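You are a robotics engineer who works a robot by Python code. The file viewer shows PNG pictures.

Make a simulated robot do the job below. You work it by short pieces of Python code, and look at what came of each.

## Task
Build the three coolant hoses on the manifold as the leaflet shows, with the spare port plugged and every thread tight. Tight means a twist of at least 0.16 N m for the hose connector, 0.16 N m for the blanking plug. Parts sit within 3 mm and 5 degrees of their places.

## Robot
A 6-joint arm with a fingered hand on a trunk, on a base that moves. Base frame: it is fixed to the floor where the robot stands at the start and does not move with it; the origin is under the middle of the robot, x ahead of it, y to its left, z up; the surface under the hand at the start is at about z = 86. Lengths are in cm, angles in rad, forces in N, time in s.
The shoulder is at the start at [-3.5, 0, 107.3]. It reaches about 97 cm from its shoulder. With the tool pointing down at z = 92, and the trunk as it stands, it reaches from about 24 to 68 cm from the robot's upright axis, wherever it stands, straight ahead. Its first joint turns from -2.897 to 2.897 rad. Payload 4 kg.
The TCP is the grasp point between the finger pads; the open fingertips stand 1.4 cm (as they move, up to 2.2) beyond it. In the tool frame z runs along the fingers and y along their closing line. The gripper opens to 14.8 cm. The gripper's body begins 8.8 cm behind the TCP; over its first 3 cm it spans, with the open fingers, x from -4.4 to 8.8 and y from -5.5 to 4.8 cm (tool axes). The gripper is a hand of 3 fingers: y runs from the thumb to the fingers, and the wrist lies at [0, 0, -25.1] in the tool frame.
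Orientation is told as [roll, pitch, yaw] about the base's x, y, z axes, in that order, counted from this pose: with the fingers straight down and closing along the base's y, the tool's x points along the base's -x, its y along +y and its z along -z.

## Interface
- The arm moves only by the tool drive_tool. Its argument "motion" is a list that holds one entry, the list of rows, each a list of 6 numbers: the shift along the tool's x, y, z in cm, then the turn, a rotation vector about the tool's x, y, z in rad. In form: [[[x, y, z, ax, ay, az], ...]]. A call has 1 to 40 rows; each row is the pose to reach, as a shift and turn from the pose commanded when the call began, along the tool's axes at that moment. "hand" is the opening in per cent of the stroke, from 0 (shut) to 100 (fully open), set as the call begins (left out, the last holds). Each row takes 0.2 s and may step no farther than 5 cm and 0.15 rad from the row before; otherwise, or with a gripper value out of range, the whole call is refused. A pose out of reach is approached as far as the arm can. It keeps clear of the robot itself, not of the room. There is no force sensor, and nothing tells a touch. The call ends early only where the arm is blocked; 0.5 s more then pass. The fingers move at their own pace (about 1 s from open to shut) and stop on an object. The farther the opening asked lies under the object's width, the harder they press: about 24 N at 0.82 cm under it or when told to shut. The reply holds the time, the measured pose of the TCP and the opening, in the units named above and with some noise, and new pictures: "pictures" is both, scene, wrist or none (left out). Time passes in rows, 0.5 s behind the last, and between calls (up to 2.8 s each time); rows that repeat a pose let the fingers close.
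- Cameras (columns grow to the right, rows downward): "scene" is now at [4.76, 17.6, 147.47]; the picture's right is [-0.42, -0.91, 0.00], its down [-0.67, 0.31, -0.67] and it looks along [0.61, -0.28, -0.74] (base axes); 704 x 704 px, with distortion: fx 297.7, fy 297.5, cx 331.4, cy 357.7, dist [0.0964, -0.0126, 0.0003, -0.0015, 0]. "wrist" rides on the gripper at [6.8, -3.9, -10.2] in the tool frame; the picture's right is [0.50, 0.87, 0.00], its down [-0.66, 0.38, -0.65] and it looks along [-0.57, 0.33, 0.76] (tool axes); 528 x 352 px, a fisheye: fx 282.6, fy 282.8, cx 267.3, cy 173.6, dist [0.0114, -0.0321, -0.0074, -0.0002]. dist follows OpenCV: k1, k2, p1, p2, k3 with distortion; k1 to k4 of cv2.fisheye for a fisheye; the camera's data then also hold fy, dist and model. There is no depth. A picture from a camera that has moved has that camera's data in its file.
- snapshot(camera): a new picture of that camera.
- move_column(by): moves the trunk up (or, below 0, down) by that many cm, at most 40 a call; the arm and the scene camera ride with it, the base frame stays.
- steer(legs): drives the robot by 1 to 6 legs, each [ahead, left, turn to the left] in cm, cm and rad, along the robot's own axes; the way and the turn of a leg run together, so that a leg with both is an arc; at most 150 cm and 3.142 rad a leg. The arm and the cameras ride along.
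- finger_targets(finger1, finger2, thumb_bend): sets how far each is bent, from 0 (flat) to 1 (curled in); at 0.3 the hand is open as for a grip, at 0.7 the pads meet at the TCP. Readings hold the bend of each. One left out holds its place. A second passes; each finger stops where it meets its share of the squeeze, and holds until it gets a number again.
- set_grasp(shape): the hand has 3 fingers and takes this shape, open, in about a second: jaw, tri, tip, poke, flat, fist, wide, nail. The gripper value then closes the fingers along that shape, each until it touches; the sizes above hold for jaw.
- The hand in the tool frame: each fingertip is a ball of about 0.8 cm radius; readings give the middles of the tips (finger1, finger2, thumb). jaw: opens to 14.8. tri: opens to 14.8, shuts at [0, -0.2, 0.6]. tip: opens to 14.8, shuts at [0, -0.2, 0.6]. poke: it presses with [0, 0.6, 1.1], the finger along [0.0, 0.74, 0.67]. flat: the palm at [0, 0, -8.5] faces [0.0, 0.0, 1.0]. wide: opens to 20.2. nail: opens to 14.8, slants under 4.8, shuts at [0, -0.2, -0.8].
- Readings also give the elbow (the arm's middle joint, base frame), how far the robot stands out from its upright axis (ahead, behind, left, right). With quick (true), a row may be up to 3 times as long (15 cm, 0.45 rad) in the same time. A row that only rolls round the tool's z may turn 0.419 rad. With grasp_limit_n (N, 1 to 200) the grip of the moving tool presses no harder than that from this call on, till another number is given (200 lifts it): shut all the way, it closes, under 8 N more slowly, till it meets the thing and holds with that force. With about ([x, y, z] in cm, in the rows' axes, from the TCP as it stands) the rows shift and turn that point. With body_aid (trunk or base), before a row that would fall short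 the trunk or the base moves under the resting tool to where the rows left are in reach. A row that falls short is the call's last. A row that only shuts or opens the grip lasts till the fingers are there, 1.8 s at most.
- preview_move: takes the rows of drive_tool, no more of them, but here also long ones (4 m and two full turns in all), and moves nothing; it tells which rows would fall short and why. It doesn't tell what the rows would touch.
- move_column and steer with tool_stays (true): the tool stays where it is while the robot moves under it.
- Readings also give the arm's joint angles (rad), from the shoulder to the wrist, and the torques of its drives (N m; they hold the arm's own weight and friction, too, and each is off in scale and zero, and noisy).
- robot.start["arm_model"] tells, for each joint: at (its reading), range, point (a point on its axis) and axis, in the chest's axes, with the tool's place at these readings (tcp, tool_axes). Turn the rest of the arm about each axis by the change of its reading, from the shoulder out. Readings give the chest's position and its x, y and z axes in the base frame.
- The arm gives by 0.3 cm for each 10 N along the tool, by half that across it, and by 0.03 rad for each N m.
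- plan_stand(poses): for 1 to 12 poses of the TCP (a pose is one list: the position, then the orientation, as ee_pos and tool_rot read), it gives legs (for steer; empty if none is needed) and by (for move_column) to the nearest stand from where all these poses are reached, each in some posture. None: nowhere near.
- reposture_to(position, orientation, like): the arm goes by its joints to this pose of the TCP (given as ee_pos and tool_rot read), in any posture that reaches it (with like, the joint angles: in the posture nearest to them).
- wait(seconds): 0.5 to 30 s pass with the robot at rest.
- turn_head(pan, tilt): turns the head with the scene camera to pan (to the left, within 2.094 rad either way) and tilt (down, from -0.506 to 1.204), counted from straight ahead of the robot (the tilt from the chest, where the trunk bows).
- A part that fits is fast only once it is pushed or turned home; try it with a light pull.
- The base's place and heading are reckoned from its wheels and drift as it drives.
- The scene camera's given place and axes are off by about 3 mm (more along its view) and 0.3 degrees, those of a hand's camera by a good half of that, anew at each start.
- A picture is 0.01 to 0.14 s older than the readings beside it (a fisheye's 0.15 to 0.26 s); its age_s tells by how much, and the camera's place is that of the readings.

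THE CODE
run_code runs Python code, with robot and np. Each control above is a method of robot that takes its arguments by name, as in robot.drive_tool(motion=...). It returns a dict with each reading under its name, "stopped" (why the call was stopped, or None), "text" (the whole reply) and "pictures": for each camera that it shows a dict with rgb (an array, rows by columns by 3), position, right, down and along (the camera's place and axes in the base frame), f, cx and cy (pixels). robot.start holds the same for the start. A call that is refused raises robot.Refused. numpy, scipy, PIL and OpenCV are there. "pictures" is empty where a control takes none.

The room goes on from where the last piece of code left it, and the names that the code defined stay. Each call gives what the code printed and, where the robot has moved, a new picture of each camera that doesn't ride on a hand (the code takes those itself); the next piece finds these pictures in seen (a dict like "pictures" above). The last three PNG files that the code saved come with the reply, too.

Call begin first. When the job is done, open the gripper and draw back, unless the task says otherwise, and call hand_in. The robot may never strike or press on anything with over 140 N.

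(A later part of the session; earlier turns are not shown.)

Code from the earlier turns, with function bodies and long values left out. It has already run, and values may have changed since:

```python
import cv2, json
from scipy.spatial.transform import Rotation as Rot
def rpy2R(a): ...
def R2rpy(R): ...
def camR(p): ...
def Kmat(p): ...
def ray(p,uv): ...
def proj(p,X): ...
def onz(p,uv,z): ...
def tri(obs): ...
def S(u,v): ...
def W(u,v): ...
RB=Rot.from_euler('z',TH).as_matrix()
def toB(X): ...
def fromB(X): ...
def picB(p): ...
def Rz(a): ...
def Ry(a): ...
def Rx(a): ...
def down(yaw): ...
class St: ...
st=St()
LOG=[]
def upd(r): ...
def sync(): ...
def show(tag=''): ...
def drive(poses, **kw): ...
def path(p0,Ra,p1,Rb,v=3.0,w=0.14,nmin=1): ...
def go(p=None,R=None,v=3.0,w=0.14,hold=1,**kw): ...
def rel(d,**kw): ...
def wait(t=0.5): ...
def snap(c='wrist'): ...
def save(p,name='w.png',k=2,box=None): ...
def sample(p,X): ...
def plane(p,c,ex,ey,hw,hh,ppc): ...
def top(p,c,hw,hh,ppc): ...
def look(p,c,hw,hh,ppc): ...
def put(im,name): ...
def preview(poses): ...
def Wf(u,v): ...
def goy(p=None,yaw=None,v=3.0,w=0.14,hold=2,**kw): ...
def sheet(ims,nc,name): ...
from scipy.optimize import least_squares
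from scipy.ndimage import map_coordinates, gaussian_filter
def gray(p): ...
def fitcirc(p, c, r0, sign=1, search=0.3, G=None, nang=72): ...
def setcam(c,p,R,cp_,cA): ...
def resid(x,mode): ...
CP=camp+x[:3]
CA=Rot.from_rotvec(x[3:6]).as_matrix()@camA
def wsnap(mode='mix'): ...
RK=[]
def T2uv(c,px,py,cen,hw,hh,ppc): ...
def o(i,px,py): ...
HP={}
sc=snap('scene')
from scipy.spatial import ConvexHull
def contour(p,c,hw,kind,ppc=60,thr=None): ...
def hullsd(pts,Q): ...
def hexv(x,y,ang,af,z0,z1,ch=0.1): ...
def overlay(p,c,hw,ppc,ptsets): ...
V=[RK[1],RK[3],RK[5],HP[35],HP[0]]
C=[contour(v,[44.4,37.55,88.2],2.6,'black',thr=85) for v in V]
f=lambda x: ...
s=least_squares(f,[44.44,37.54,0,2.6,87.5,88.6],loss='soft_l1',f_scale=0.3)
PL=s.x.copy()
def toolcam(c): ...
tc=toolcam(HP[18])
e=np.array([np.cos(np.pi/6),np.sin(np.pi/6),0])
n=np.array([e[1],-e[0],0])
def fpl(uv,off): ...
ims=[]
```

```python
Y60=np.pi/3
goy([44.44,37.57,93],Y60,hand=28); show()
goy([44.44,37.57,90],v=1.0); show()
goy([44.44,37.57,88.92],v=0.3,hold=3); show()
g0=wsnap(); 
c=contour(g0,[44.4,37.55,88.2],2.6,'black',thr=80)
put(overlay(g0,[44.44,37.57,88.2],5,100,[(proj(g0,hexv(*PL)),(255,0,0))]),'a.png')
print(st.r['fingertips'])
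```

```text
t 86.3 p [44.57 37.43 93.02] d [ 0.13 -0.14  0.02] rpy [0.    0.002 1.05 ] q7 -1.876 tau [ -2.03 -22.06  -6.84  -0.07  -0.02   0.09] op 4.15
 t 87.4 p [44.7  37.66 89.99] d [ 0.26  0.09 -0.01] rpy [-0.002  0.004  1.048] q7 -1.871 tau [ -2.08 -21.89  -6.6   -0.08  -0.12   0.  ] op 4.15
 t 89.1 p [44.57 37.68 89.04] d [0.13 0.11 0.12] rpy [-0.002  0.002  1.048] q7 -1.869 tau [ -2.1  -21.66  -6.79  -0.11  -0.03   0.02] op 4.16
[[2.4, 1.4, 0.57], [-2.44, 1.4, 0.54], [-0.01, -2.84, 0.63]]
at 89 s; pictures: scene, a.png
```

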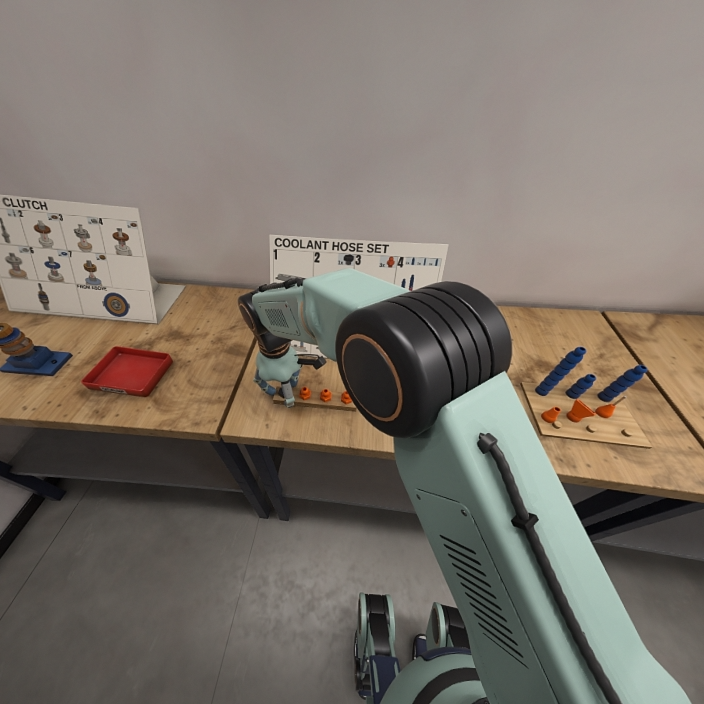

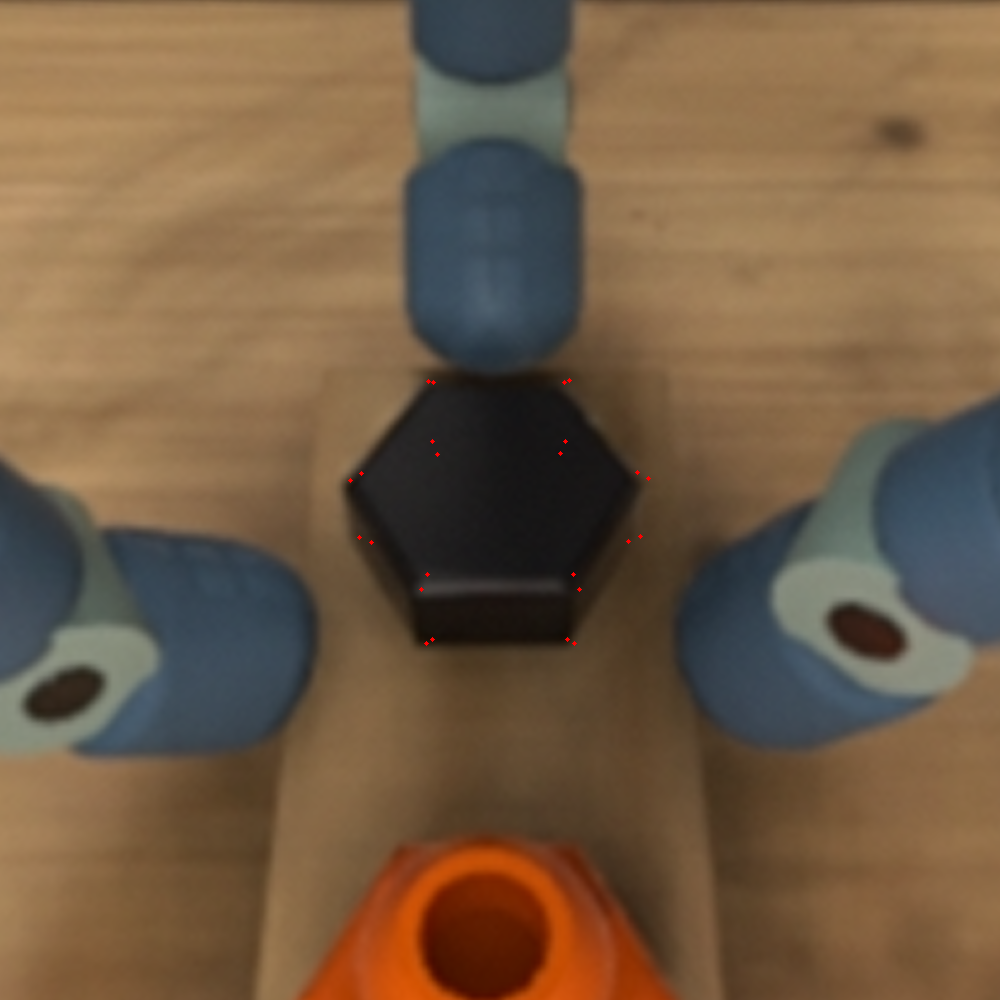

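```python
goy([44.40,37.57,88.9],hold=1)
goy(hand=0,hold=5); show(); print(st.r['fingertips'])
g1=wsnap()
goy([44.40,37.57,89.5],v=0.2); show()
goy([44.40,37.57,92.5],v=0.6); show(); print(st.r['fingertips'])
g2=wsnap()
def tview(c,hw=3.5,ppc=100,z=0.6):
    t=toolcam(c); d=np.array([0,0,z])-t['position']; d/=np.linalg.norm(d); ex=np.cross(d,[0,0,-1]); ex/=np.linalg.norm(ex); ey=np.cross(d,ex)
    return plane(t,[0,0,z],ex,ey,hw,hw,ppc)
sheet([tview(g1),tview(g2)],2,'a.png')
```

```text
t 91.2 p [44.56 37.72 89.05] d [0.16 0.15 0.15] rpy [-0.002  0.001  1.05 ] q7 -1.869 tau [ -0.89 -20.18  -5.03  -0.34   0.69   0.02] op 3.24
[[2.06, 1.58, 0.54], [-2.21, 1.24, 0.58], [0.02, -2.26, 0.58]]
 t 92.3 p [44.55 37.74 89.07] d [ 0.15  0.17 -0.43] rpy [0.    0.002 1.052] q7 -1.869 tau [ -1.58 -26.12  -7.72  -0.12   1.12   0.06] op 3.23
 t 93.8 p [44.33 37.58 92.67] d [-0.07  0.01  0.17] rpy [-0.001  0.002  1.047] q7 -1.873 tau [ -1.79 -21.33  -7.61  -0.07   0.05  -0.01] op 2.82
[[1.62, 1.35, 0.49], [-1.28, 0.6, 0.23], [0.06, -1.72, 0.44]]
at 94 s; pictures: scene, a.png
```

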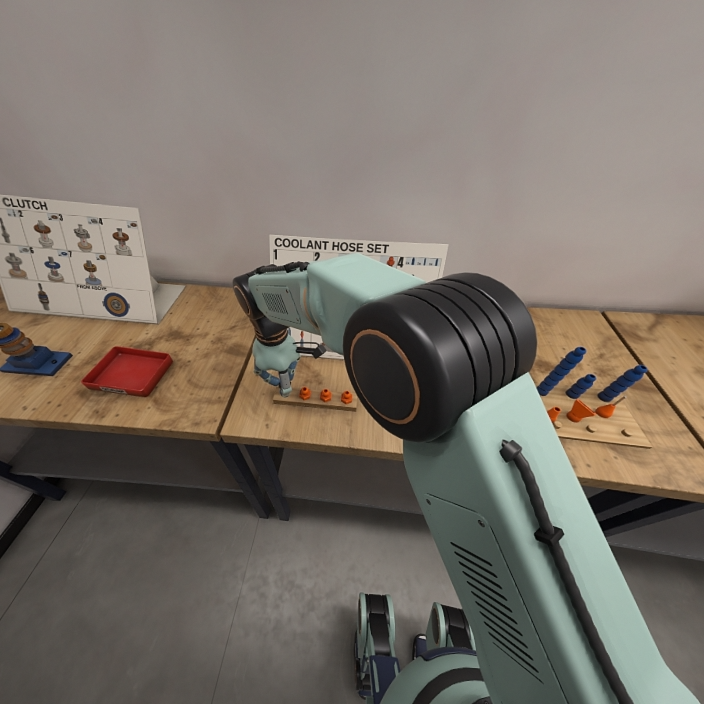

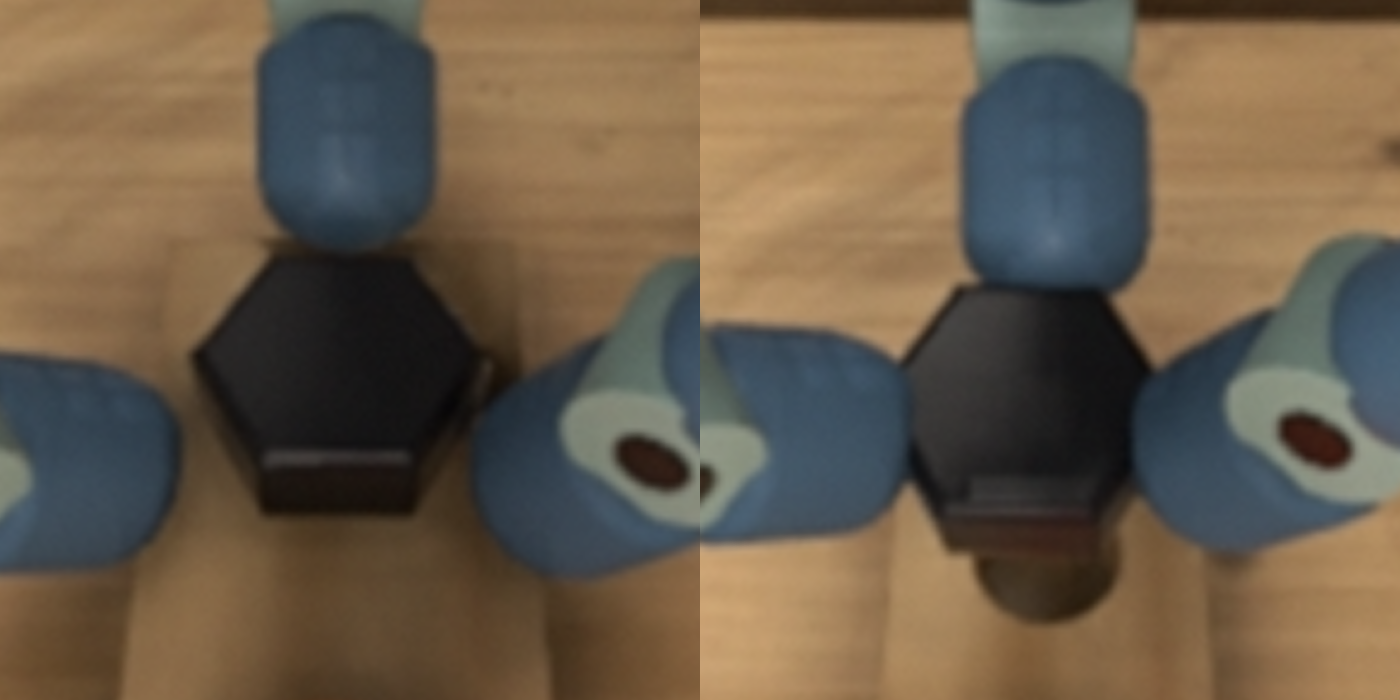

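```python
def avgsnap(n=4,mode='mix'):
    cs=[wsnap(mode) for i in range(n)]; c=cs[-1]; c['rgb']=np.mean([k['rgb'] for k in cs],0).round().astype(np.uint8); return c
wait(0.5); print(st.r['fingertips'],st.r['opening'],st.r['bend'])
g3=avgsnap()
def gam(im,g=0.55): return (255*(im/255.)**g).astype(np.uint8)
sheet([gam(tview(g1,2.5,180)),gam(tview(g3,2.5,180))],2,'a.png')
save(g3,'w.png')
```

```text
[[1.62, 1.35, 0.49], [-1.28, 0.6, 0.23], [0.06, -1.72, 0.44]] 2.82 [0.63, 0.69, 0.63]
at 94 s; pictures: scene, a.png, w.png
```

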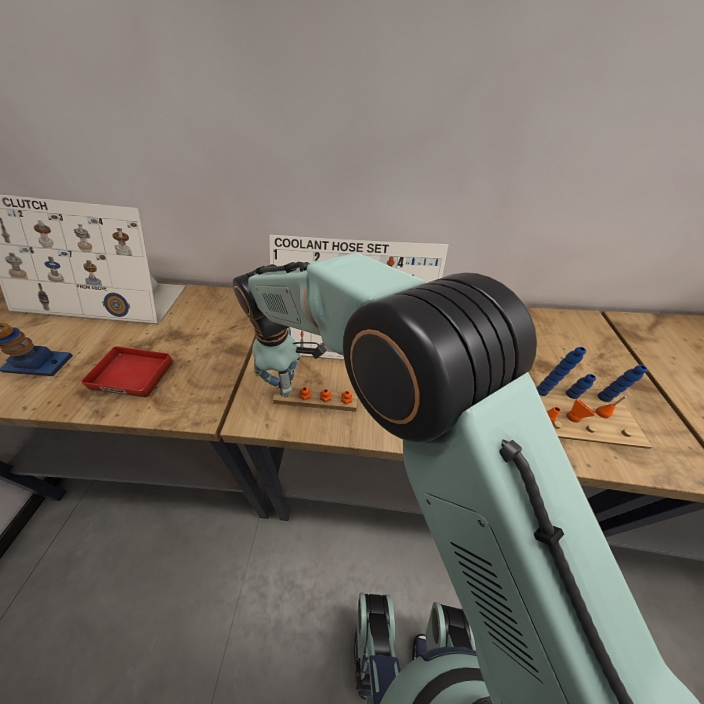

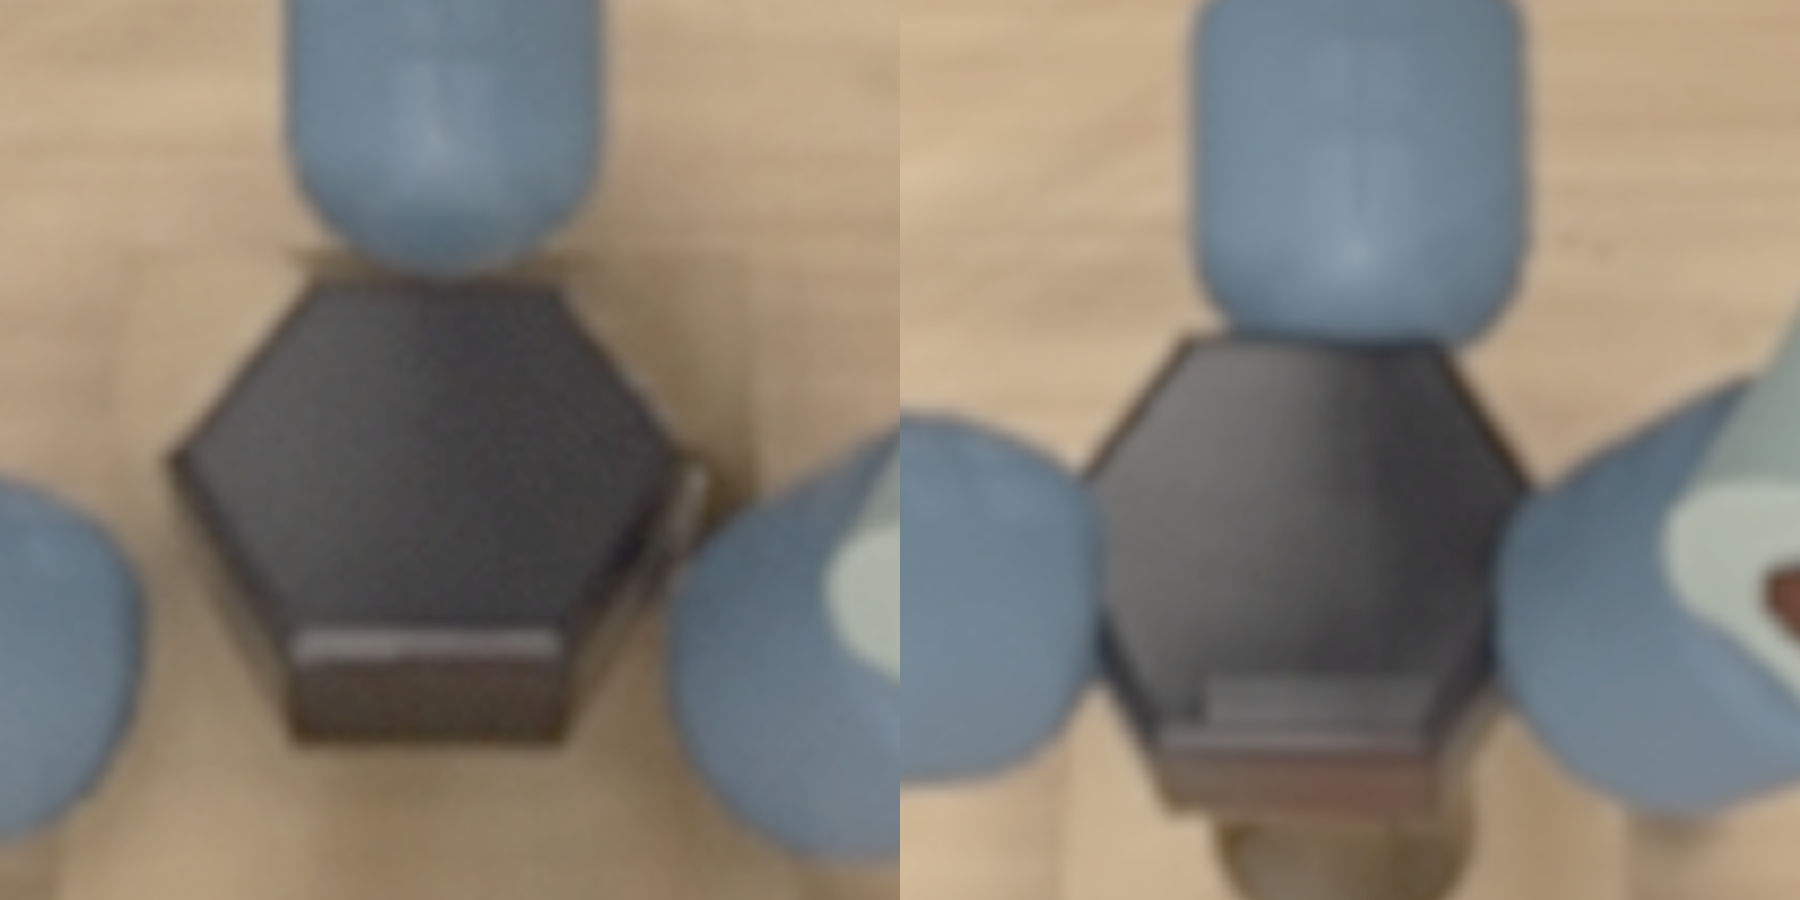

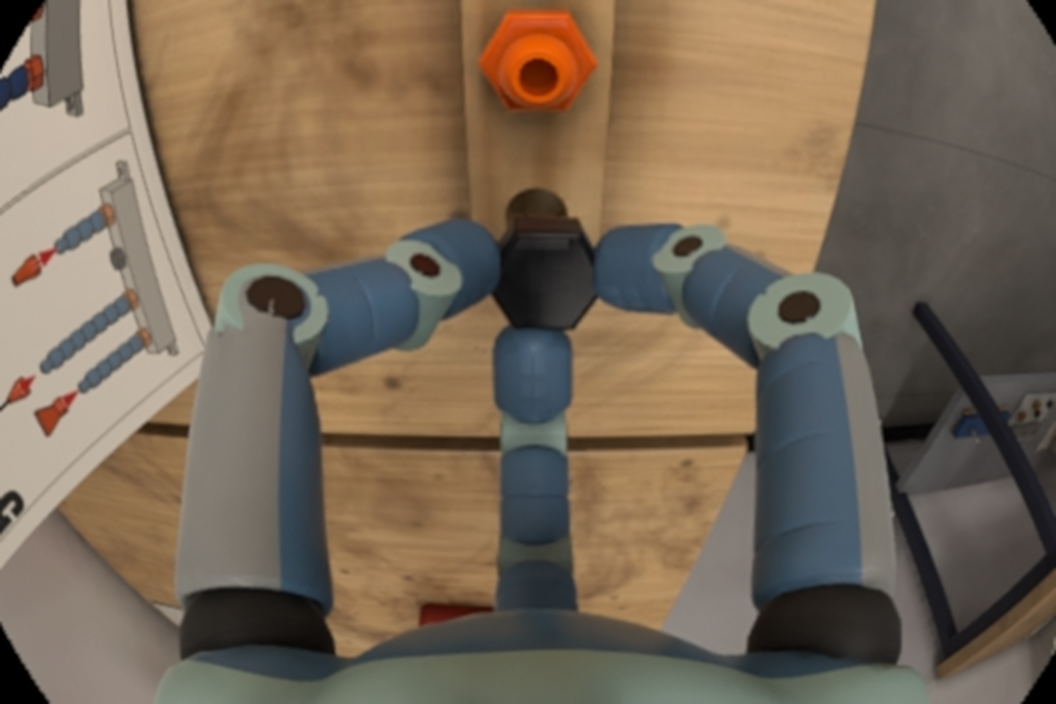

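```python
def tv2uv(c,px,py,hw,ppc,z=0.6):
    t=toolcam(c); d=np.array([0,0,z])-t['position']; d/=np.linalg.norm(d); ex=np.cross(d,[0,0,-1]); ex/=np.linalg.norm(ex); ey=np.cross(d,ex)
    return proj(t,np.array([0,0,z])+((px+.5)/ppc-hw)*ex+((py+.5)/ppc-hw)*ey)[0]
A1=[(312,282),(556,284),(290,655),(568,652),(293,747),(564,745)]
A3=[(285,334),(545,338),(255,745),(536,752),(270,812),(540,820)]
# body points (frame B like, origin at hex centre); camera looks along +y
def body(af,h):
    s_=af/2*np.tan(np.pi/6)
    return np.array([[-s_,af/2,h/2-0.1],[s_,af/2,h/2-0.1],[-s_,-af/2,h/2-0.1],[s_,-af/2,h/2-0.1],[-s_,-af/2,-h/2+0.05],[s_,-af/2,-h/2+0.05]])
def fitpose(c,A,af,h,x0):
    uv=np.array([tv2uv(c,*a,2.5,180) for a in A])
    s=least_squares(lambda x:(proj(c,x[:3]+body(af,h)@Rot.from_rotvec(x[3:]).as_matrix().T)-uv).ravel(),x0)
    return s.x,np.sqrt(np.mean(s.fun**2))
for af,h in((2.55,1.2),(2.6,1.2),(2.6,1.1),(2.5,1.1)):
    print(af,h,fitpose(g1,A1,af,h,[44.4,37.5,88,0,0,0]),fitpose(g3,A3,af,h,[44.4,37.5,91,0,0,0]))
print(g1['cp'],g3['cp'])
print(fitcirc(g3,[44.44,37.57,87.45],0.9,nang=72))
```

```text
2.55 1.2 (array([44.297, 37.628, 87.649,  0.006,  0.   , -0.004]), np.float64(0.34283001859424145)) (array([44.172, 37.188, 91.245,  0.123, -0.024, -0.037]), np.float64(0.2836028382958726))
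2.6 1.2 (array([44.295, 37.76 , 87.462,  0.001,  0.   , -0.004]), np.float64(0.31604002302699186)) (array([44.168, 37.319, 91.047,  0.119, -0.025, -0.037]), np.float64(0.25578649889627875))
2.6 1.1 (array([44.297, 37.639, 87.657, -0.019, -0.002, -0.004]), np.float64(0.29084645157146577)) (array([44.171, 37.234, 91.195,  0.097, -0.029, -0.037]), np.float64(0.1521835245491506))
2.5 1.1 (array([44.3  , 37.375, 88.031, -0.012, -0.001, -0.004]), np.float64(0.27438143893467803)) (array([44.178, 36.973, 91.588,  0.105, -0.027, -0.037]), np.float64(0.18013830168520306))
[44.4  37.57 88.9 ] [44.4  37.57 92.5 ]
(array([44.357, 37.571, 87.45 ]), np.float64(0.9394622061907868), np.float64(0.009214792184485314))
at 94 s; pictures: none, as the robot has not moved
```

```python
AM=robot.start['arm_model']
def fk(q):
    Rm=np.eye(3); t=np.zeros(3); pts=[];axs=[]
    for i in range(7):
        a=np.array(AM['axis'][i],float); p_=np.array(AM['point'][i],float)
        pts.append(Rm@p_+t); axs.append(Rm@a)
        if np.linalg.norm(a)<0.5: continue
        Ri=Rot.from_rotvec(a/np.linalg.norm(a)*(q[i]-AM['at'][i])).as_matrix()
        t=t+Rm@(p_-Ri@p_); Rm=Rm@Ri
    return Rm@np.array(AM['tcp'])+t, Rm@np.array(AM['tool_axes']).T, np.array(pts),np.array(axs)
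for l in LOG[::2]:
    if l['cp'] is None: continue
    P,R,_,_=fk(l['q']); C=l['cax'].T
    print(l['t'],l['chest'].round(2),l['cax'][2].round(4),'fk-cmd',(C@P+[-6.24,0.15,107.85]-l['cp']).round(2),'meas-cmd',(l['p']-l['cp']).round(2),'meas-chest-fk',(l['p']-l['chest']-C@P).round(2))
```

```text
16.4 [ -6.24   0.09 107.87] [0.169 0.001 0.986] fk-cmd [ 0.06 -0.1   0.01] meas-cmd [ 0.07 -0.31 -0.01] meas-chest-fk [ 0.01 -0.15 -0.04]
20.1 [ -6.23   0.12 107.87] [0.169 0.001 0.986] fk-cmd [0.02 0.09 0.06] meas-cmd [0.01 0.01 0.09] meas-chest-fk [-0.02 -0.05  0.01]
27.8 [ -6.24   0.12 107.87] [0.169 0.001 0.986] fk-cmd [-0.03 -0.02  0.1 ] meas-cmd [-0.02 -0.05 -0.06] meas-chest-fk [ 0.01 -0.01 -0.18]
31.9 [ -6.24   0.12 107.87] [0.169 0.001 0.986] fk-cmd [-0.02 -0.02  0.06] meas-cmd [ 0.01 -0.07 -0.09] meas-chest-fk [ 0.02 -0.02 -0.17]
36.1 [ -6.24   0.12 107.87] [0.169 0.001 0.986] fk-cmd [ 0.04 -0.03  0.07] meas-cmd [-0.04 -0.   -0.04] meas-chest-fk [-0.08  0.05 -0.13]
42.3 [ -6.24   0.12 107.87] [0.169 0.001 0.986] fk-cmd [-0.05  0.05  0.19] meas-cmd [-0.06  0.02  0.01] meas-chest-fk [-0.01 -0.01 -0.2 ]
46.6 [ -6.21   0.11 107.87] [0.169 0.001 0.986] fk-cmd [-0.06 -0.01 -0.  ] meas-cmd [ 0.06  0.18 -0.02] meas-chest-fk [ 0.09  0.23 -0.04]
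50.5 [ -6.24   0.12 107.87] [0.169 0.001 0.986] fk-cmd [-0.05 -0.    0.06] meas-cmd [0.06 0.11 0.02] meas-chest-fk [ 0.11  0.14 -0.06]
54.7 [ -6.24   0.12 107.87] [0.169 0.001 0.986] fk-cmd [-0.08 -0.04  0.16] meas-cmd [-0.07 -0.07  0.07] meas-chest-fk [ 0.01 -0.01 -0.11]
60.3 [ -6.24   0.12 107.87] [0.169 0.001 0.986] fk-cmd [-0.02  0.04  0.16] meas-cmd [-0.04  0.    0.02] meas-chest-fk [-0.02 -0.01 -0.16]
66.9 [ -6.24   0.11 107.87] [0.169 0.001 0.986] fk-cmd [-0.04  0.17  0.2 ] meas-cmd [ 0.03 -0.01  0.14] meas-chest-fk [ 0.08 -0.14 -0.08]
72.4 [ -6.24   0.12 107.87] [0.169 0.001 0.986] fk-cmd [0.03 0.08 0.14] meas-cmd [ 0.    0.05 -0.02] meas-chest-fk [-0.03  0.   -0.18]
75.8 [ -6.24   0.12 107.87] [0.169 0.001 0.986] fk-cmd [0.03 0.08 0.14] meas-cmd [ 0.    0.05 -0.02] meas-chest-fk [-0.03  0.   -0.18]
79.0 [ -6.24   0.12 107.87] [0.169 0.001 0.986] fk-cmd [0.03 0.08 0.14] meas-cmd [ 0.    0.05 -0.02] meas-chest-fk [-0.03  0.   -0.18]
82.2 [ -6.24   0.12 107.87] [0.169 0.001 0.986] fk-cmd [0.03 0.08 0.14] meas-cmd [ 0.    0.05 -0.02] meas-chest-fk [-0.03  0.   -0.18]
86.3 [ -6.24   0.11 107.87] [0.169 0.001 0.986] fk-cmd [ 0.02 -0.03  0.  ] meas-cmd [ 0.13 -0.14  0.02] meas-chest-fk [ 0.11 -0.07 -0.  ]
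89.1 [ -6.24   0.12 107.87] [0.169 0.001 0.986] fk-cmd [ 0.   -0.04  0.2 ] meas-cmd [0.13 0.11 0.12] meas-chest-fk [ 0.12  0.18 -0.1 ]
91.2 [ -6.24   0.15 107.87] [0.169 0.001 0.986] fk-cmd [0.11 0.15 0.35] meas-cmd [0.16 0.15 0.15] meas-chest-fk [ 0.06  0.01 -0.22]
93.8 [ -6.2    0.14 107.72] [0.169 0.001 0.986] fk-cmd [ 0.04 -0.01  0.28] meas-cmd [-0.07  0.01  0.17] meas-chest-fk [-0.15  0.03  0.02]
at 94 s; pictures: none, as the robot has not moved
```

```python
CH0=np.array([-6.24,0.15,107.85])
IDX=[0,1,3,4,5,6]; SIG=np.array([0.3,0.4,0.3,0.06,0.08,0.04])
def fkB(q=None):
    P,R,pts,axs=fk(st.q if q is None else q); C=(np.array(st.r['chest axes'])@RB).T
    return C@P+CH0,C@R,pts@C.T+CH0,axs@C.T
def force(tau=None,tau0=None,at=None):
    P,R,pts,axs=fkB(); at=P if at is None else at
    Jv=np.array([np.cross(axs[i],(at-pts[i])/100) for i in IDX])
    d=((st.tau if tau is None else tau)-(st.tau0 if tau0 is None else tau0))[IDX]
    return np.linalg.lstsq(Jv[:5]/SIG[:5,None],-d[:5]/SIG[:5],rcond=None)[0]
def tare(n=3):
    T=[st.tau.copy()]
    for i in range(n-1): wait(0.5); T.append(st.tau.copy())
    st.tau0=np.mean(T,0)
def sh(tag=''):
    P,R,_,_=fkB()
    print(tag,'t',st.r['time_s'],'cmd',st.cp.round(2),'fk-cmd',(P-st.cp).round(2),'m-cmd',(st.p-st.cp).round(2),'F',force().round(1),'t7',round(st.tau[6],2),'q7',st.q[6],'op',st.r['opening'])
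Rc=Rot.from_rotvec([-0.115,0.025,0.0]).as_matrix()
pc=np.array([44.175,37.17,91.3]); off=Rc@(st.cp-pc); Rh=Rc@st.cR
print(off)
go(np.array([44.36,37.57,90.3])+off,Rh,v=0.3,w=0.03,hold=2); tare(); sh()
for z in (89.9,89.6,89.3,89.1,88.9,88.7):
    go(np.array([44.36,37.57,z])+off,Rh,v=0.15,hold=1); sh(z)
    if force()[2]>4: break
g4=avgsnap(2)
put(gam(tview(g4,3.5,130)),'a.png'); print(st.r['fingertips'])
```

```text
[0.254 0.535 1.14 ]
 t 96.9 cmd [44.61 38.1  91.44] fk-cmd [0.02 0.   0.15] m-cmd [ 0.09 -0.07  0.13] F [ 0.1 -0.   0.3] t7 -0.01 q7 -1.817 op 2.82
89.9 t 98.1 cmd [44.61 38.1  91.04] fk-cmd [-0.01  0.01  0.04] m-cmd [ 0.07  0.03 -0.03] F [ 0.1 -0.1 -0.3] t7 0.02 q7 -1.815 op 2.81
89.6 t 99.0 cmd [44.61 38.1  90.74] fk-cmd [ 0.02 -0.    0.11] m-cmd [0.07 0.07 0.16] F [-0.1 -0.1  0.6] t7 -0.02 q7 -1.815 op 2.79
89.3 t 100.1 cmd [44.61 38.1  90.44] fk-cmd [-0.01  0.11  0.11] m-cmd [ 0.01  0.11 -0.07] F [-0.   0.  -0.2] t7 0.01 q7 -1.813 op 1.18
89.1 t 101.1 cmd [44.61 38.1  90.24] fk-cmd [0.02 0.09 0.11] m-cmd [ 0.03 -0.06  0.06] F [-0.   0.1  0.1] t7 0.02 q7 -1.813 op 0.01
88.9 t 101.8 cmd [44.61 38.1  90.04] fk-cmd [-0.09 -0.01  0.09] m-cmd [-0.07 -0.06 -0.04] F [-0.   0.2  1.1] t7 -0.02 q7 -1.813 op 0.01
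88.7 t 102.5 cmd [44.61 38.1  89.84] fk-cmd [ 0.07 -0.02  0.18] m-cmd [0.09 0.04 0.04] F [ 0.1 -0.1  0.1] t7 -0.02 q7 -1.813 op 0.01
[[0.5, 0.41, 0.48], [-0.52, 0.39, 0.57], [-0.05, -0.49, 0.59]]
at 103 s; pictures: scene, a.png
```

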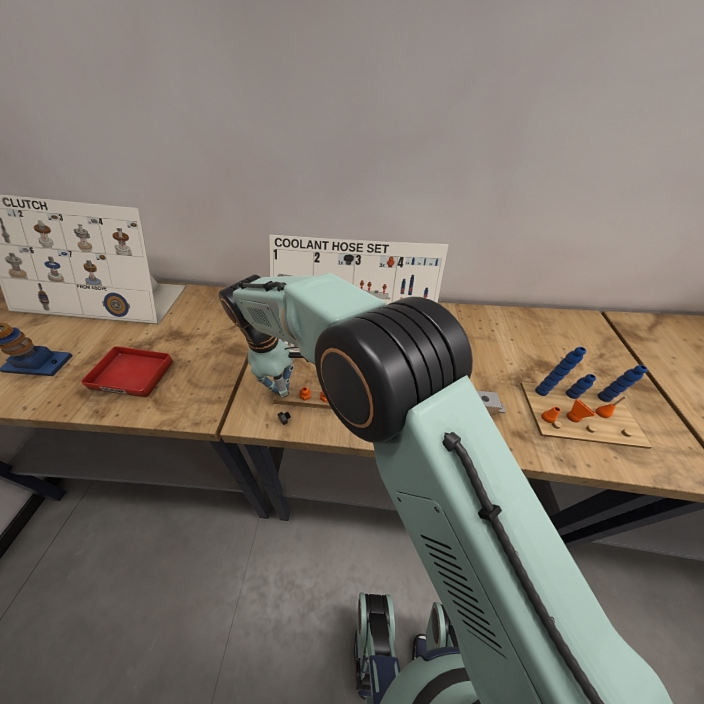

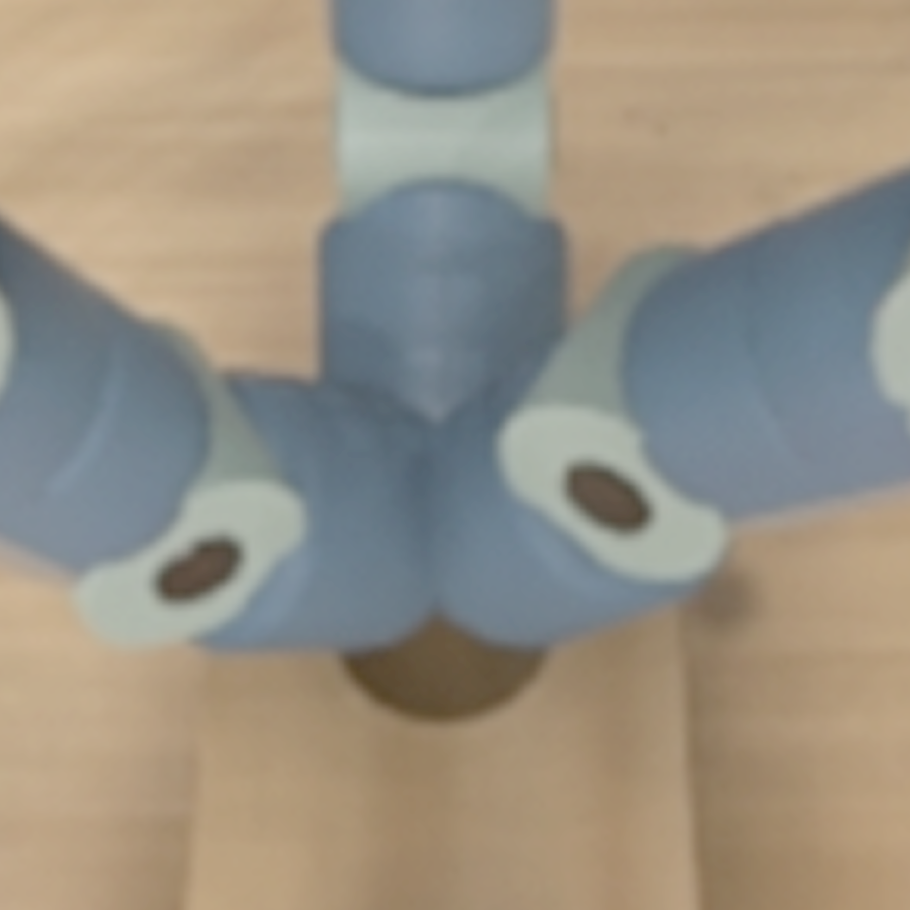

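```python
go([44.4,37.5,95],down(Y60),v=1.5); st.yaw=Y60
goy(hand=100)
PV=[]
for pp,yw in [([39,37,93],Y60),([39,37,93],-0.524),([39,37,93],-2.09),([39,37,93],-3.3)]:
    goy(pp,yw,hold=3); PV.append(avgsnap(2))
sheet([c['rgb'] for c in PV],2,'a.png')
c0=onz(picB(seen['scene']),[(284,417)],87)[0]; print(c0)
sheet([gam(look(c,c0,4,4,60),0.7) for c in PV],4,'b.png')
```

```text
[39.049 36.467 87.   ]
at 115 s; pictures: scene, a.png, b.png
```

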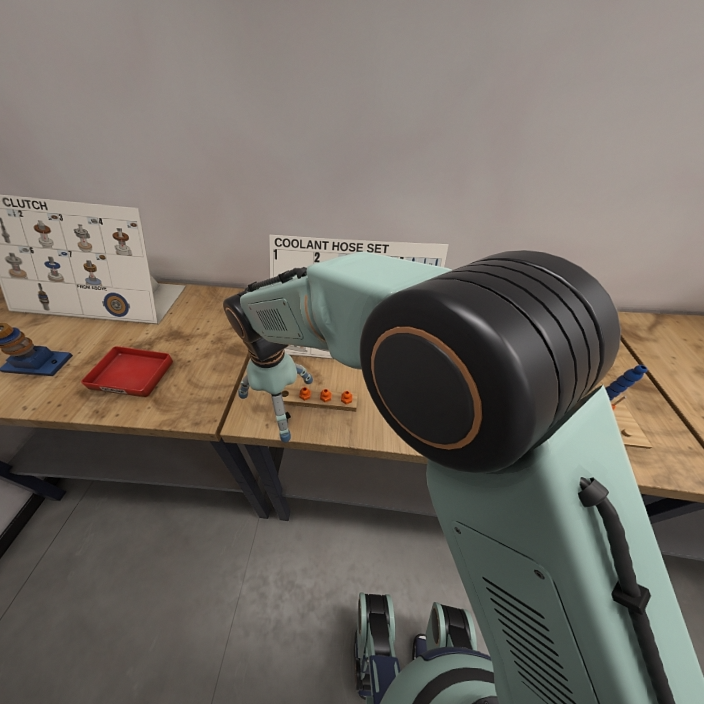

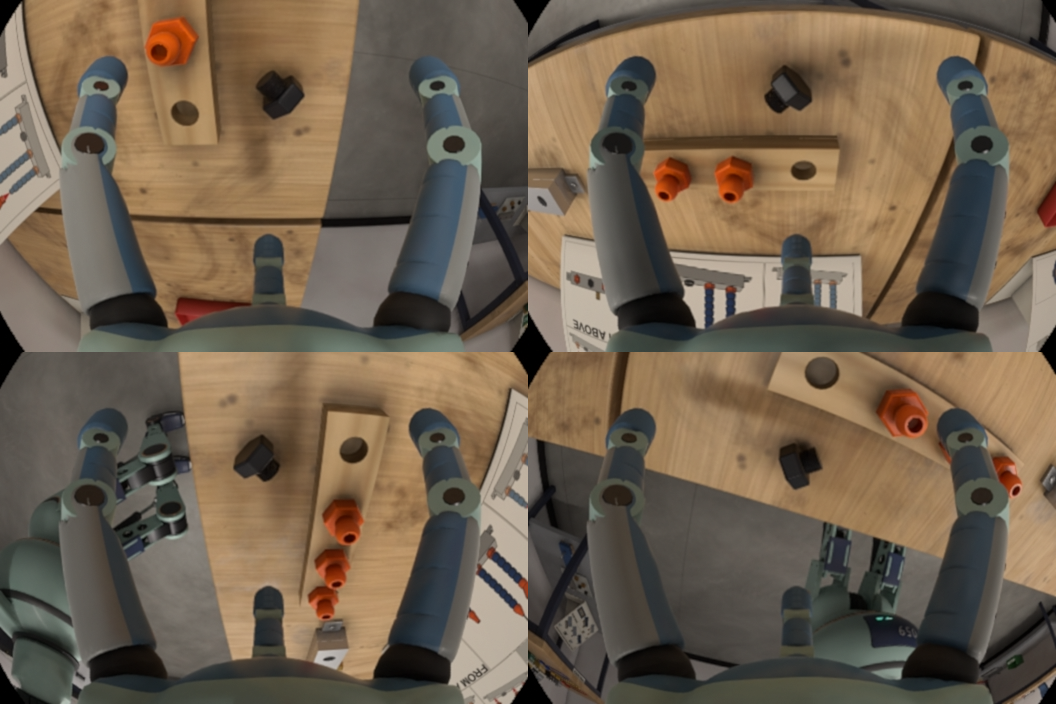

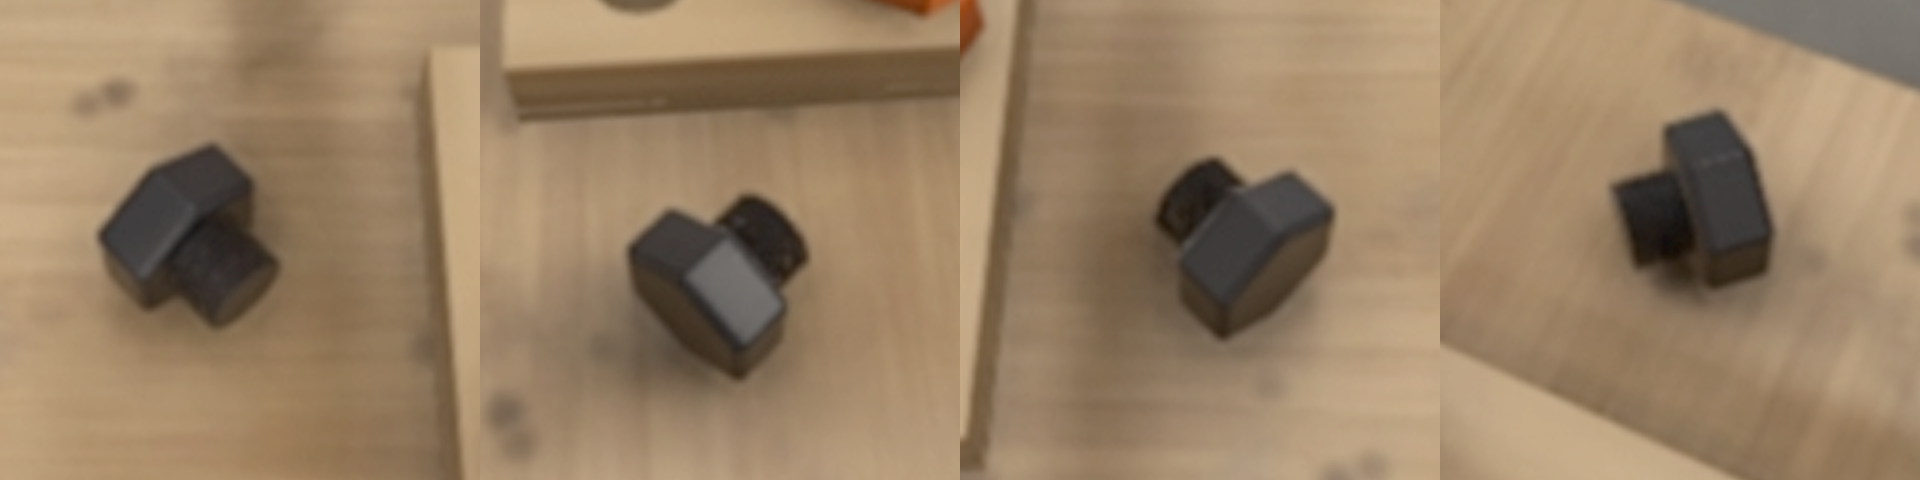

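```python
def cylv(r,z0,z1,n=24):
    a=np.arange(n)*2*np.pi/n; return np.vstack([np.c_[r*np.cos(a),r*np.sin(a),z+0*a] for z in(z0,z1)])
def plugparts(af,h,sr,sl): return [hexv(0,0,0,af,-h/2,h/2,0.08),cylv(sr,-h/2-sl,0)]
def lyingR(az,tilt=0): # body -z (stud) points to azimuth az; body +y up
    a=np.array([np.cos(az),np.sin(az),0]); z=-a; y=np.array([0,0,1.]); R=np.c_[np.cross(y,z),y,z]
    return R@Rx(-tilt)
def sd_parts(v,parts,c,R,Q): return np.min([hullsd(proj(v,c+P@R.T),Q) for P in parts],0)
C=[contour(v,c0,2.8,'black',thr=78) for v in PV]
f=lambda x:np.concatenate([sd_parts(v,plugparts(*x[5:9]),x[:3],lyingR(x[3],x[4]),c) for v,c in zip(PV,C)])
s=least_squares(f,[38.6,36.9,87.3,-0.7,0,2.55,1.1,0.8,1.2],loss='soft_l1',f_scale=0.3); print(s.x,np.sqrt(np.mean(s.fun**2)))
LY=s.x.copy()
sheet([overlay(v,c0,2.6,80,[(c,(0,255,0))]+[(proj(v,LY[:3]+P@lyingR(LY[3],LY[4]).T),(255,0,0)) for P in plugparts(*LY[5:9])]) for v,c in zip(PV,C)],4,'a.png')
def sweep(views,c,hw,zs):
    out=[]
    for z in zs:
        ims=[top(v,[c[0],c[1],z],hw,hw,20).astype(float).mean(2) for v in views]
        ims=[i-gaussian_filter(i,8) for i in ims]; ims=[i/i.std() for i in ims]
        out.append(np.mean([np.mean(a*b) for k,a in enumerate(ims) for b in ims[:k]]))
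    return np.array(out)
zs=np.arange(85.5,86.6,0.05); sc_=sweep(PV,[36.8,39.6],1.3,zs); print('table z',zs[sc_.argmax()],sc_.max())
print(onz(PV[1],[(267,9),(150,17),(400,20)],86))
```

```text
[38.148 36.774 86.882 -0.863  0.112  2.624  1.332  0.874  0.983] 2.5552427941563027
table z 85.64999999999999 0.822817144626347
[[33.307 36.965 86.   ]
 [33.231 29.743 86.   ]
 [33.211 45.305 86.   ]]
at 115 s; pictures: a.png
```

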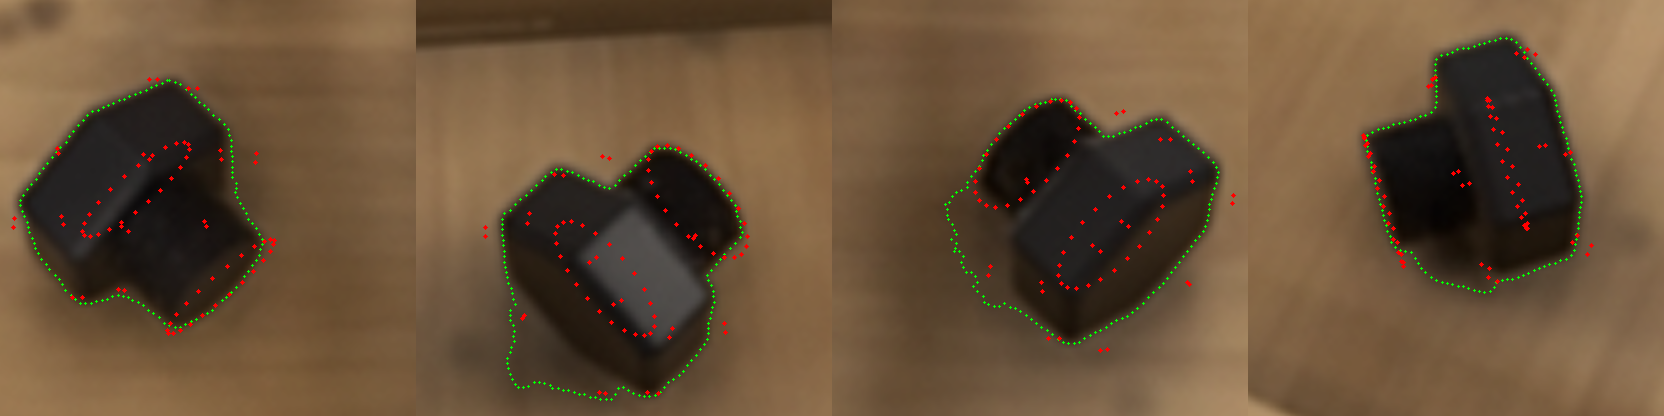

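```python
goy([39,30,95],-1.5)
goy([40,14,93],-0.524,hand=19)
def touch(z0,z1,dz=0.1,fmax=4,verbose=True):
    p=st.cp.copy(); R=st.cR.copy(); go([p[0],p[1],z0+0.2],v=1.0); go([p[0],p[1],z0],v=0.1); tare(2); out=[]
    z=z0
    while z>z1+1e-6:
        z-=dz; go([p[0],p[1],z],hold=1); F=force(); out.append((z,F[2],fkB()[0][2]))
        if verbose: print('  ',round(z,2),F.round(1),round(fkB()[0][2],2),round(st.p[2],2))
        if F[2]>fmax: break
    return out
SH={}
for shp in('jaw','tip','tri'):
    if shp!='jaw': upd(robot.set_grasp(shape=shp))
    go(hand=19,hold=5); print(shp,st.r['opening'],st.r['fingertips']); SH[shp]=wsnap()
    o_=touch(88.3,86.9); print(st.r['fingertips'])
    go([40,14,92],v=1.0)
upd(robot.set_grasp(shape='nail')); go(hand=19,hold=5); print('nail',st.r['opening'],st.r['fingertips']); SH['nail']=wsnap()
sheet([SH[k]['rgb'] for k in SH],2,'a.png')
```

```text
jaw 2.79 [[1.94, 1.14, 0.65], [-1.95, 1.06, 0.65], [0.0, -2.18, 0.65]]
   88.2 [ 0.2 -0.3  0.2] 88.21 88.14
   88.1 [-0.   0.  -0.1] 88.18 88.04
   88.0 [ 0.2  0.2 -1.1] 88.03 87.95
   87.9 [ 0.  -0.   0.7] 87.94 87.9
   87.8 [ 0.3  0.1 -0.7] 87.96 87.8
   87.7 [-0.1  0.1 -0.1] 87.73 87.61
   87.6 [ 0.2  0.1 -0.6] 87.74 87.62
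   87.5 [0.3 0.4 0.7] 87.57 87.5
   87.4 [0.  0.  3.2] 87.58 87.49
   87.3 [0.4 0.2 4.2] 87.59 87.47
[[1.94, 1.14, 0.65], [-1.95, 1.06, 0.65], [0.0, -2.18, 0.65]]
tip 2.86 [[1.95, 1.15, 0.57], [-1.9, 1.08, 0.62], [-0.06, -2.22, 0.61]]
   88.2 [ 0.2  0.  -0.7] 88.31 88.22
   88.1 [ 0.1 -0.  -0.4] 88.22 88.12
   88.0 [-0.2  0.1  0.5] 88.18 87.98
   87.9 [-0.3  0.3  0.5] 87.95 87.89
   87.8 [-0.1 -0.  -0. ] 87.85 87.77
   87.7 [-0.2  0.1  0.5] 87.81 87.7
   87.6 [-0.1 -0.2  0.5] 87.67 87.63
   87.5 [ 0.   0.1 -0.9] 87.66 87.46
   87.4 [0.5 0.3 0.9] 87.58 87.42
   87.3 [0.3 0.2 4.5] 87.59 87.42
[[1.95, 1.15, 0.57], [-1.9, 1.08, 0.62], [-0.06, -2.22, 0.61]]
tri 2.82 [[1.92, 1.1, 0.63], [-1.86, 1.12, 0.64], [0.01, -2.18, 0.59]]
   88.2 [ 0.1  0.  -0.1] 88.22 88.15
   88.1 [ 0.  -0.2 -0.2] 88.17 88.0
   88.0 [-0.2  0.   1.2] 88.03 87.93
   87.9 [ 0.2 -0.3 -0.5] 87.94 87.94
   87.8 [-0.2  0.   0.7] 87.85 87.76
   87.7 [-0.1  0.   0.8] 87.73 87.64
   87.6 [-0.2 -0.   1.2] 87.69 87.6
   87.5 [ 0.1  0.5 -0.9] 87.57 87.58
   87.4 [-0.  -0.2  2.6] 87.58 87.57
   87.3 [-0.1 -0.4  5.3] 87.59 87.56
[[1.92, 1.1, 0.63], [-1.86, 1.12, 0.64], [0.01, -2.18, 0.59]]
nail 2.74 [[1.87, 1.06, -0.86], [-1.89, 1.12, -0.78], [0.0, -2.2, -0.77]]
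at 165 s; pictures: scene, a.png
```

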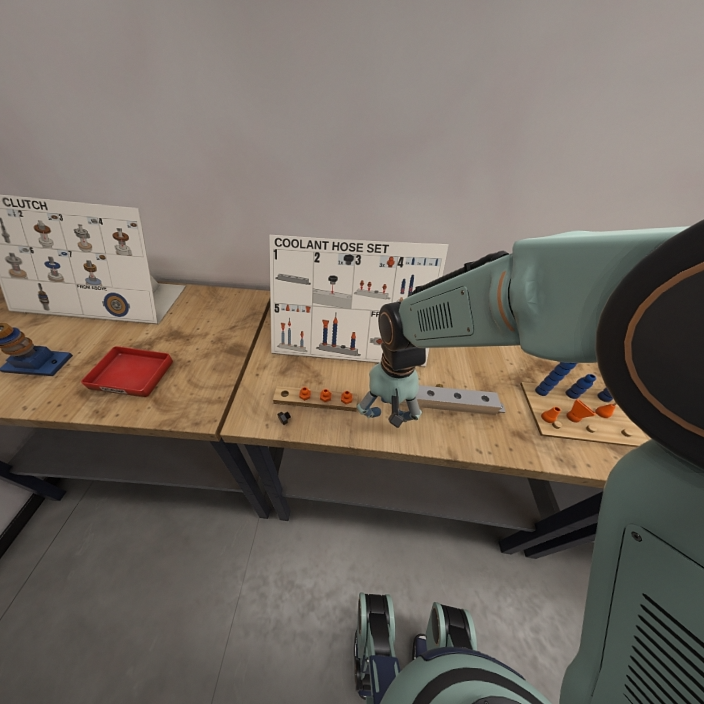

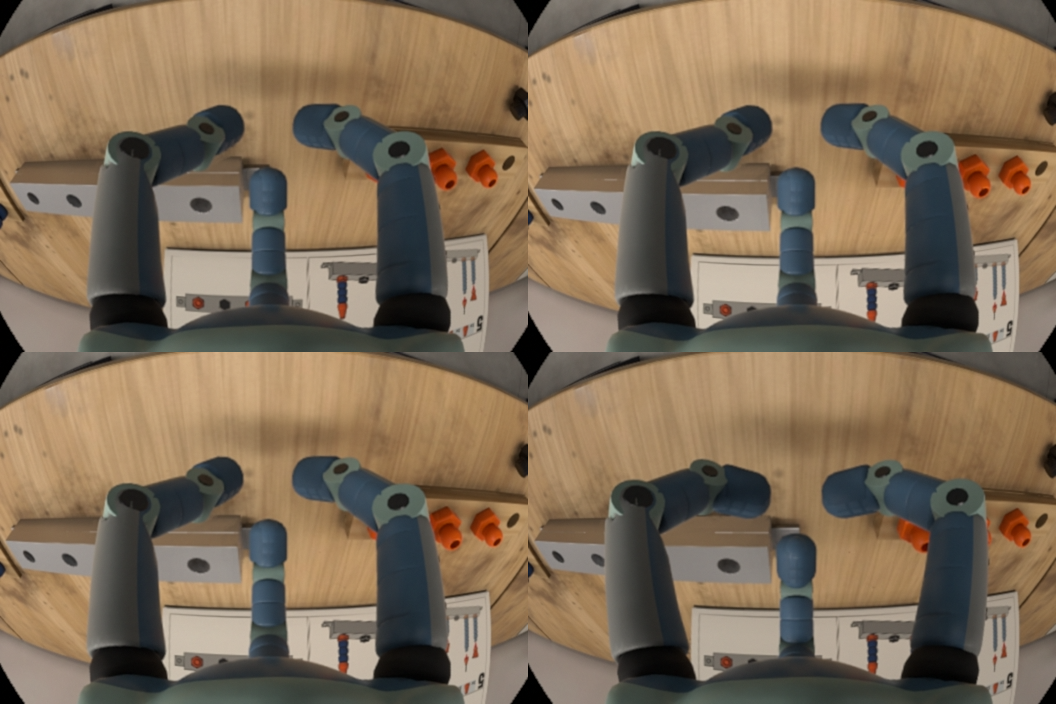

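```python
o_=touch(86.8,85.3); print(st.r['fingertips'])
go([40,14,93],v=1.0)
upd(robot.set_grasp(shape='jaw')); go(hand=35,hold=4)
TB={}
for b in (0.0,0.3,0.5,0.7,0.85,1.0,0.56):
    r=upd(robot.finger_targets(thumb_bend=b)); print(b,r['bend'],r['fingertips'],r['opening']); TB[b]=wsnap()
r=upd(robot.finger_targets(finger1=0.6,finger2=0.6)); print(r['bend'],r['fingertips'],r['opening'])
go(hand=35,hold=4)
sheet([TB[k]['rgb'] for k in (0.0,0.7,0.85,1.0)],2,'b.png')
sheet([gam(look(c,[38.4,36.5,87],2.2,2.2,110),0.6) for c in PV],4,'a.png')
```

```text
86.7 [-0.1  0.2  0.3] 86.87 86.67
   86.6 [ 0.4 -0.  -0.9] 86.73 86.67
   86.5 [ 0.2 -0.2 -0.3] 86.65 86.46
   86.4 [-0.  -0.1  0.1] 86.5 86.46
   86.3 [-0.1 -0.1  0.2] 86.37 86.25
   86.2 [-0.1  0.2  0.5] 86.28 86.24
   86.1 [ 0.1  0.3 -0. ] 86.19 86.13
   86.0 [0.1 0.1 0.2] 86.1 85.98
   85.9 [0.4 0.2 1.2] 86.01 85.94
   85.8 [0.5 0.2 1.9] 86.01 86.03
   85.7 [ 0.3 -0.1  4.8] 86.07 86.03
[[1.87, 1.06, -0.86], [-1.89, 1.12, -0.78], [0.0, -2.2, -0.77]]
0.0 [0.56, 0.56, 0.35] [[2.94, 1.73, 0.65], [-2.89, 1.75, 0.65], [-0.02, -9.43, -0.41]] 10.14
0.3 [0.56, 0.56, 0.3] [[2.94, 1.73, 0.65], [-2.89, 1.75, 0.65], [0.03, -8.73, 0.49]] 9.26
0.5 [0.56, 0.56, 0.5] [[2.94, 1.73, 0.65], [-2.89, 1.75, 0.65], [-0.07, -5.09, 0.78]] 5.9
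0.7 [0.56, 0.56, 0.69] [[2.94, 1.73, 0.65], [-2.89, 1.75, 0.65], [0.05, -0.85, 0.56]] 2.44
0.85 [0.56, 0.56, 0.89] [[2.94, 1.73, 0.65], [-2.89, 1.75, 0.65], [0.01, 1.44, -1.56]] 2.1
1.0 [0.56, 0.56, 1.0] [[2.94, 1.73, 0.65], [-2.89, 1.75, 0.65], [-0.07, 2.87, -3.6]] 3.75
0.56 [0.56, 0.56, 0.61] [[2.94, 1.73, 0.65], [-2.89, 1.75, 0.65], [-0.04, -1.43, -0.21]] 2.83
[0.6, 0.6, 0.56] [[2.31, 1.3, 0.63], [-2.31, 1.35, 0.62], [0.07, -3.4, 0.61]] 3.74
at 189 s; pictures: scene, b.png, a.png
```

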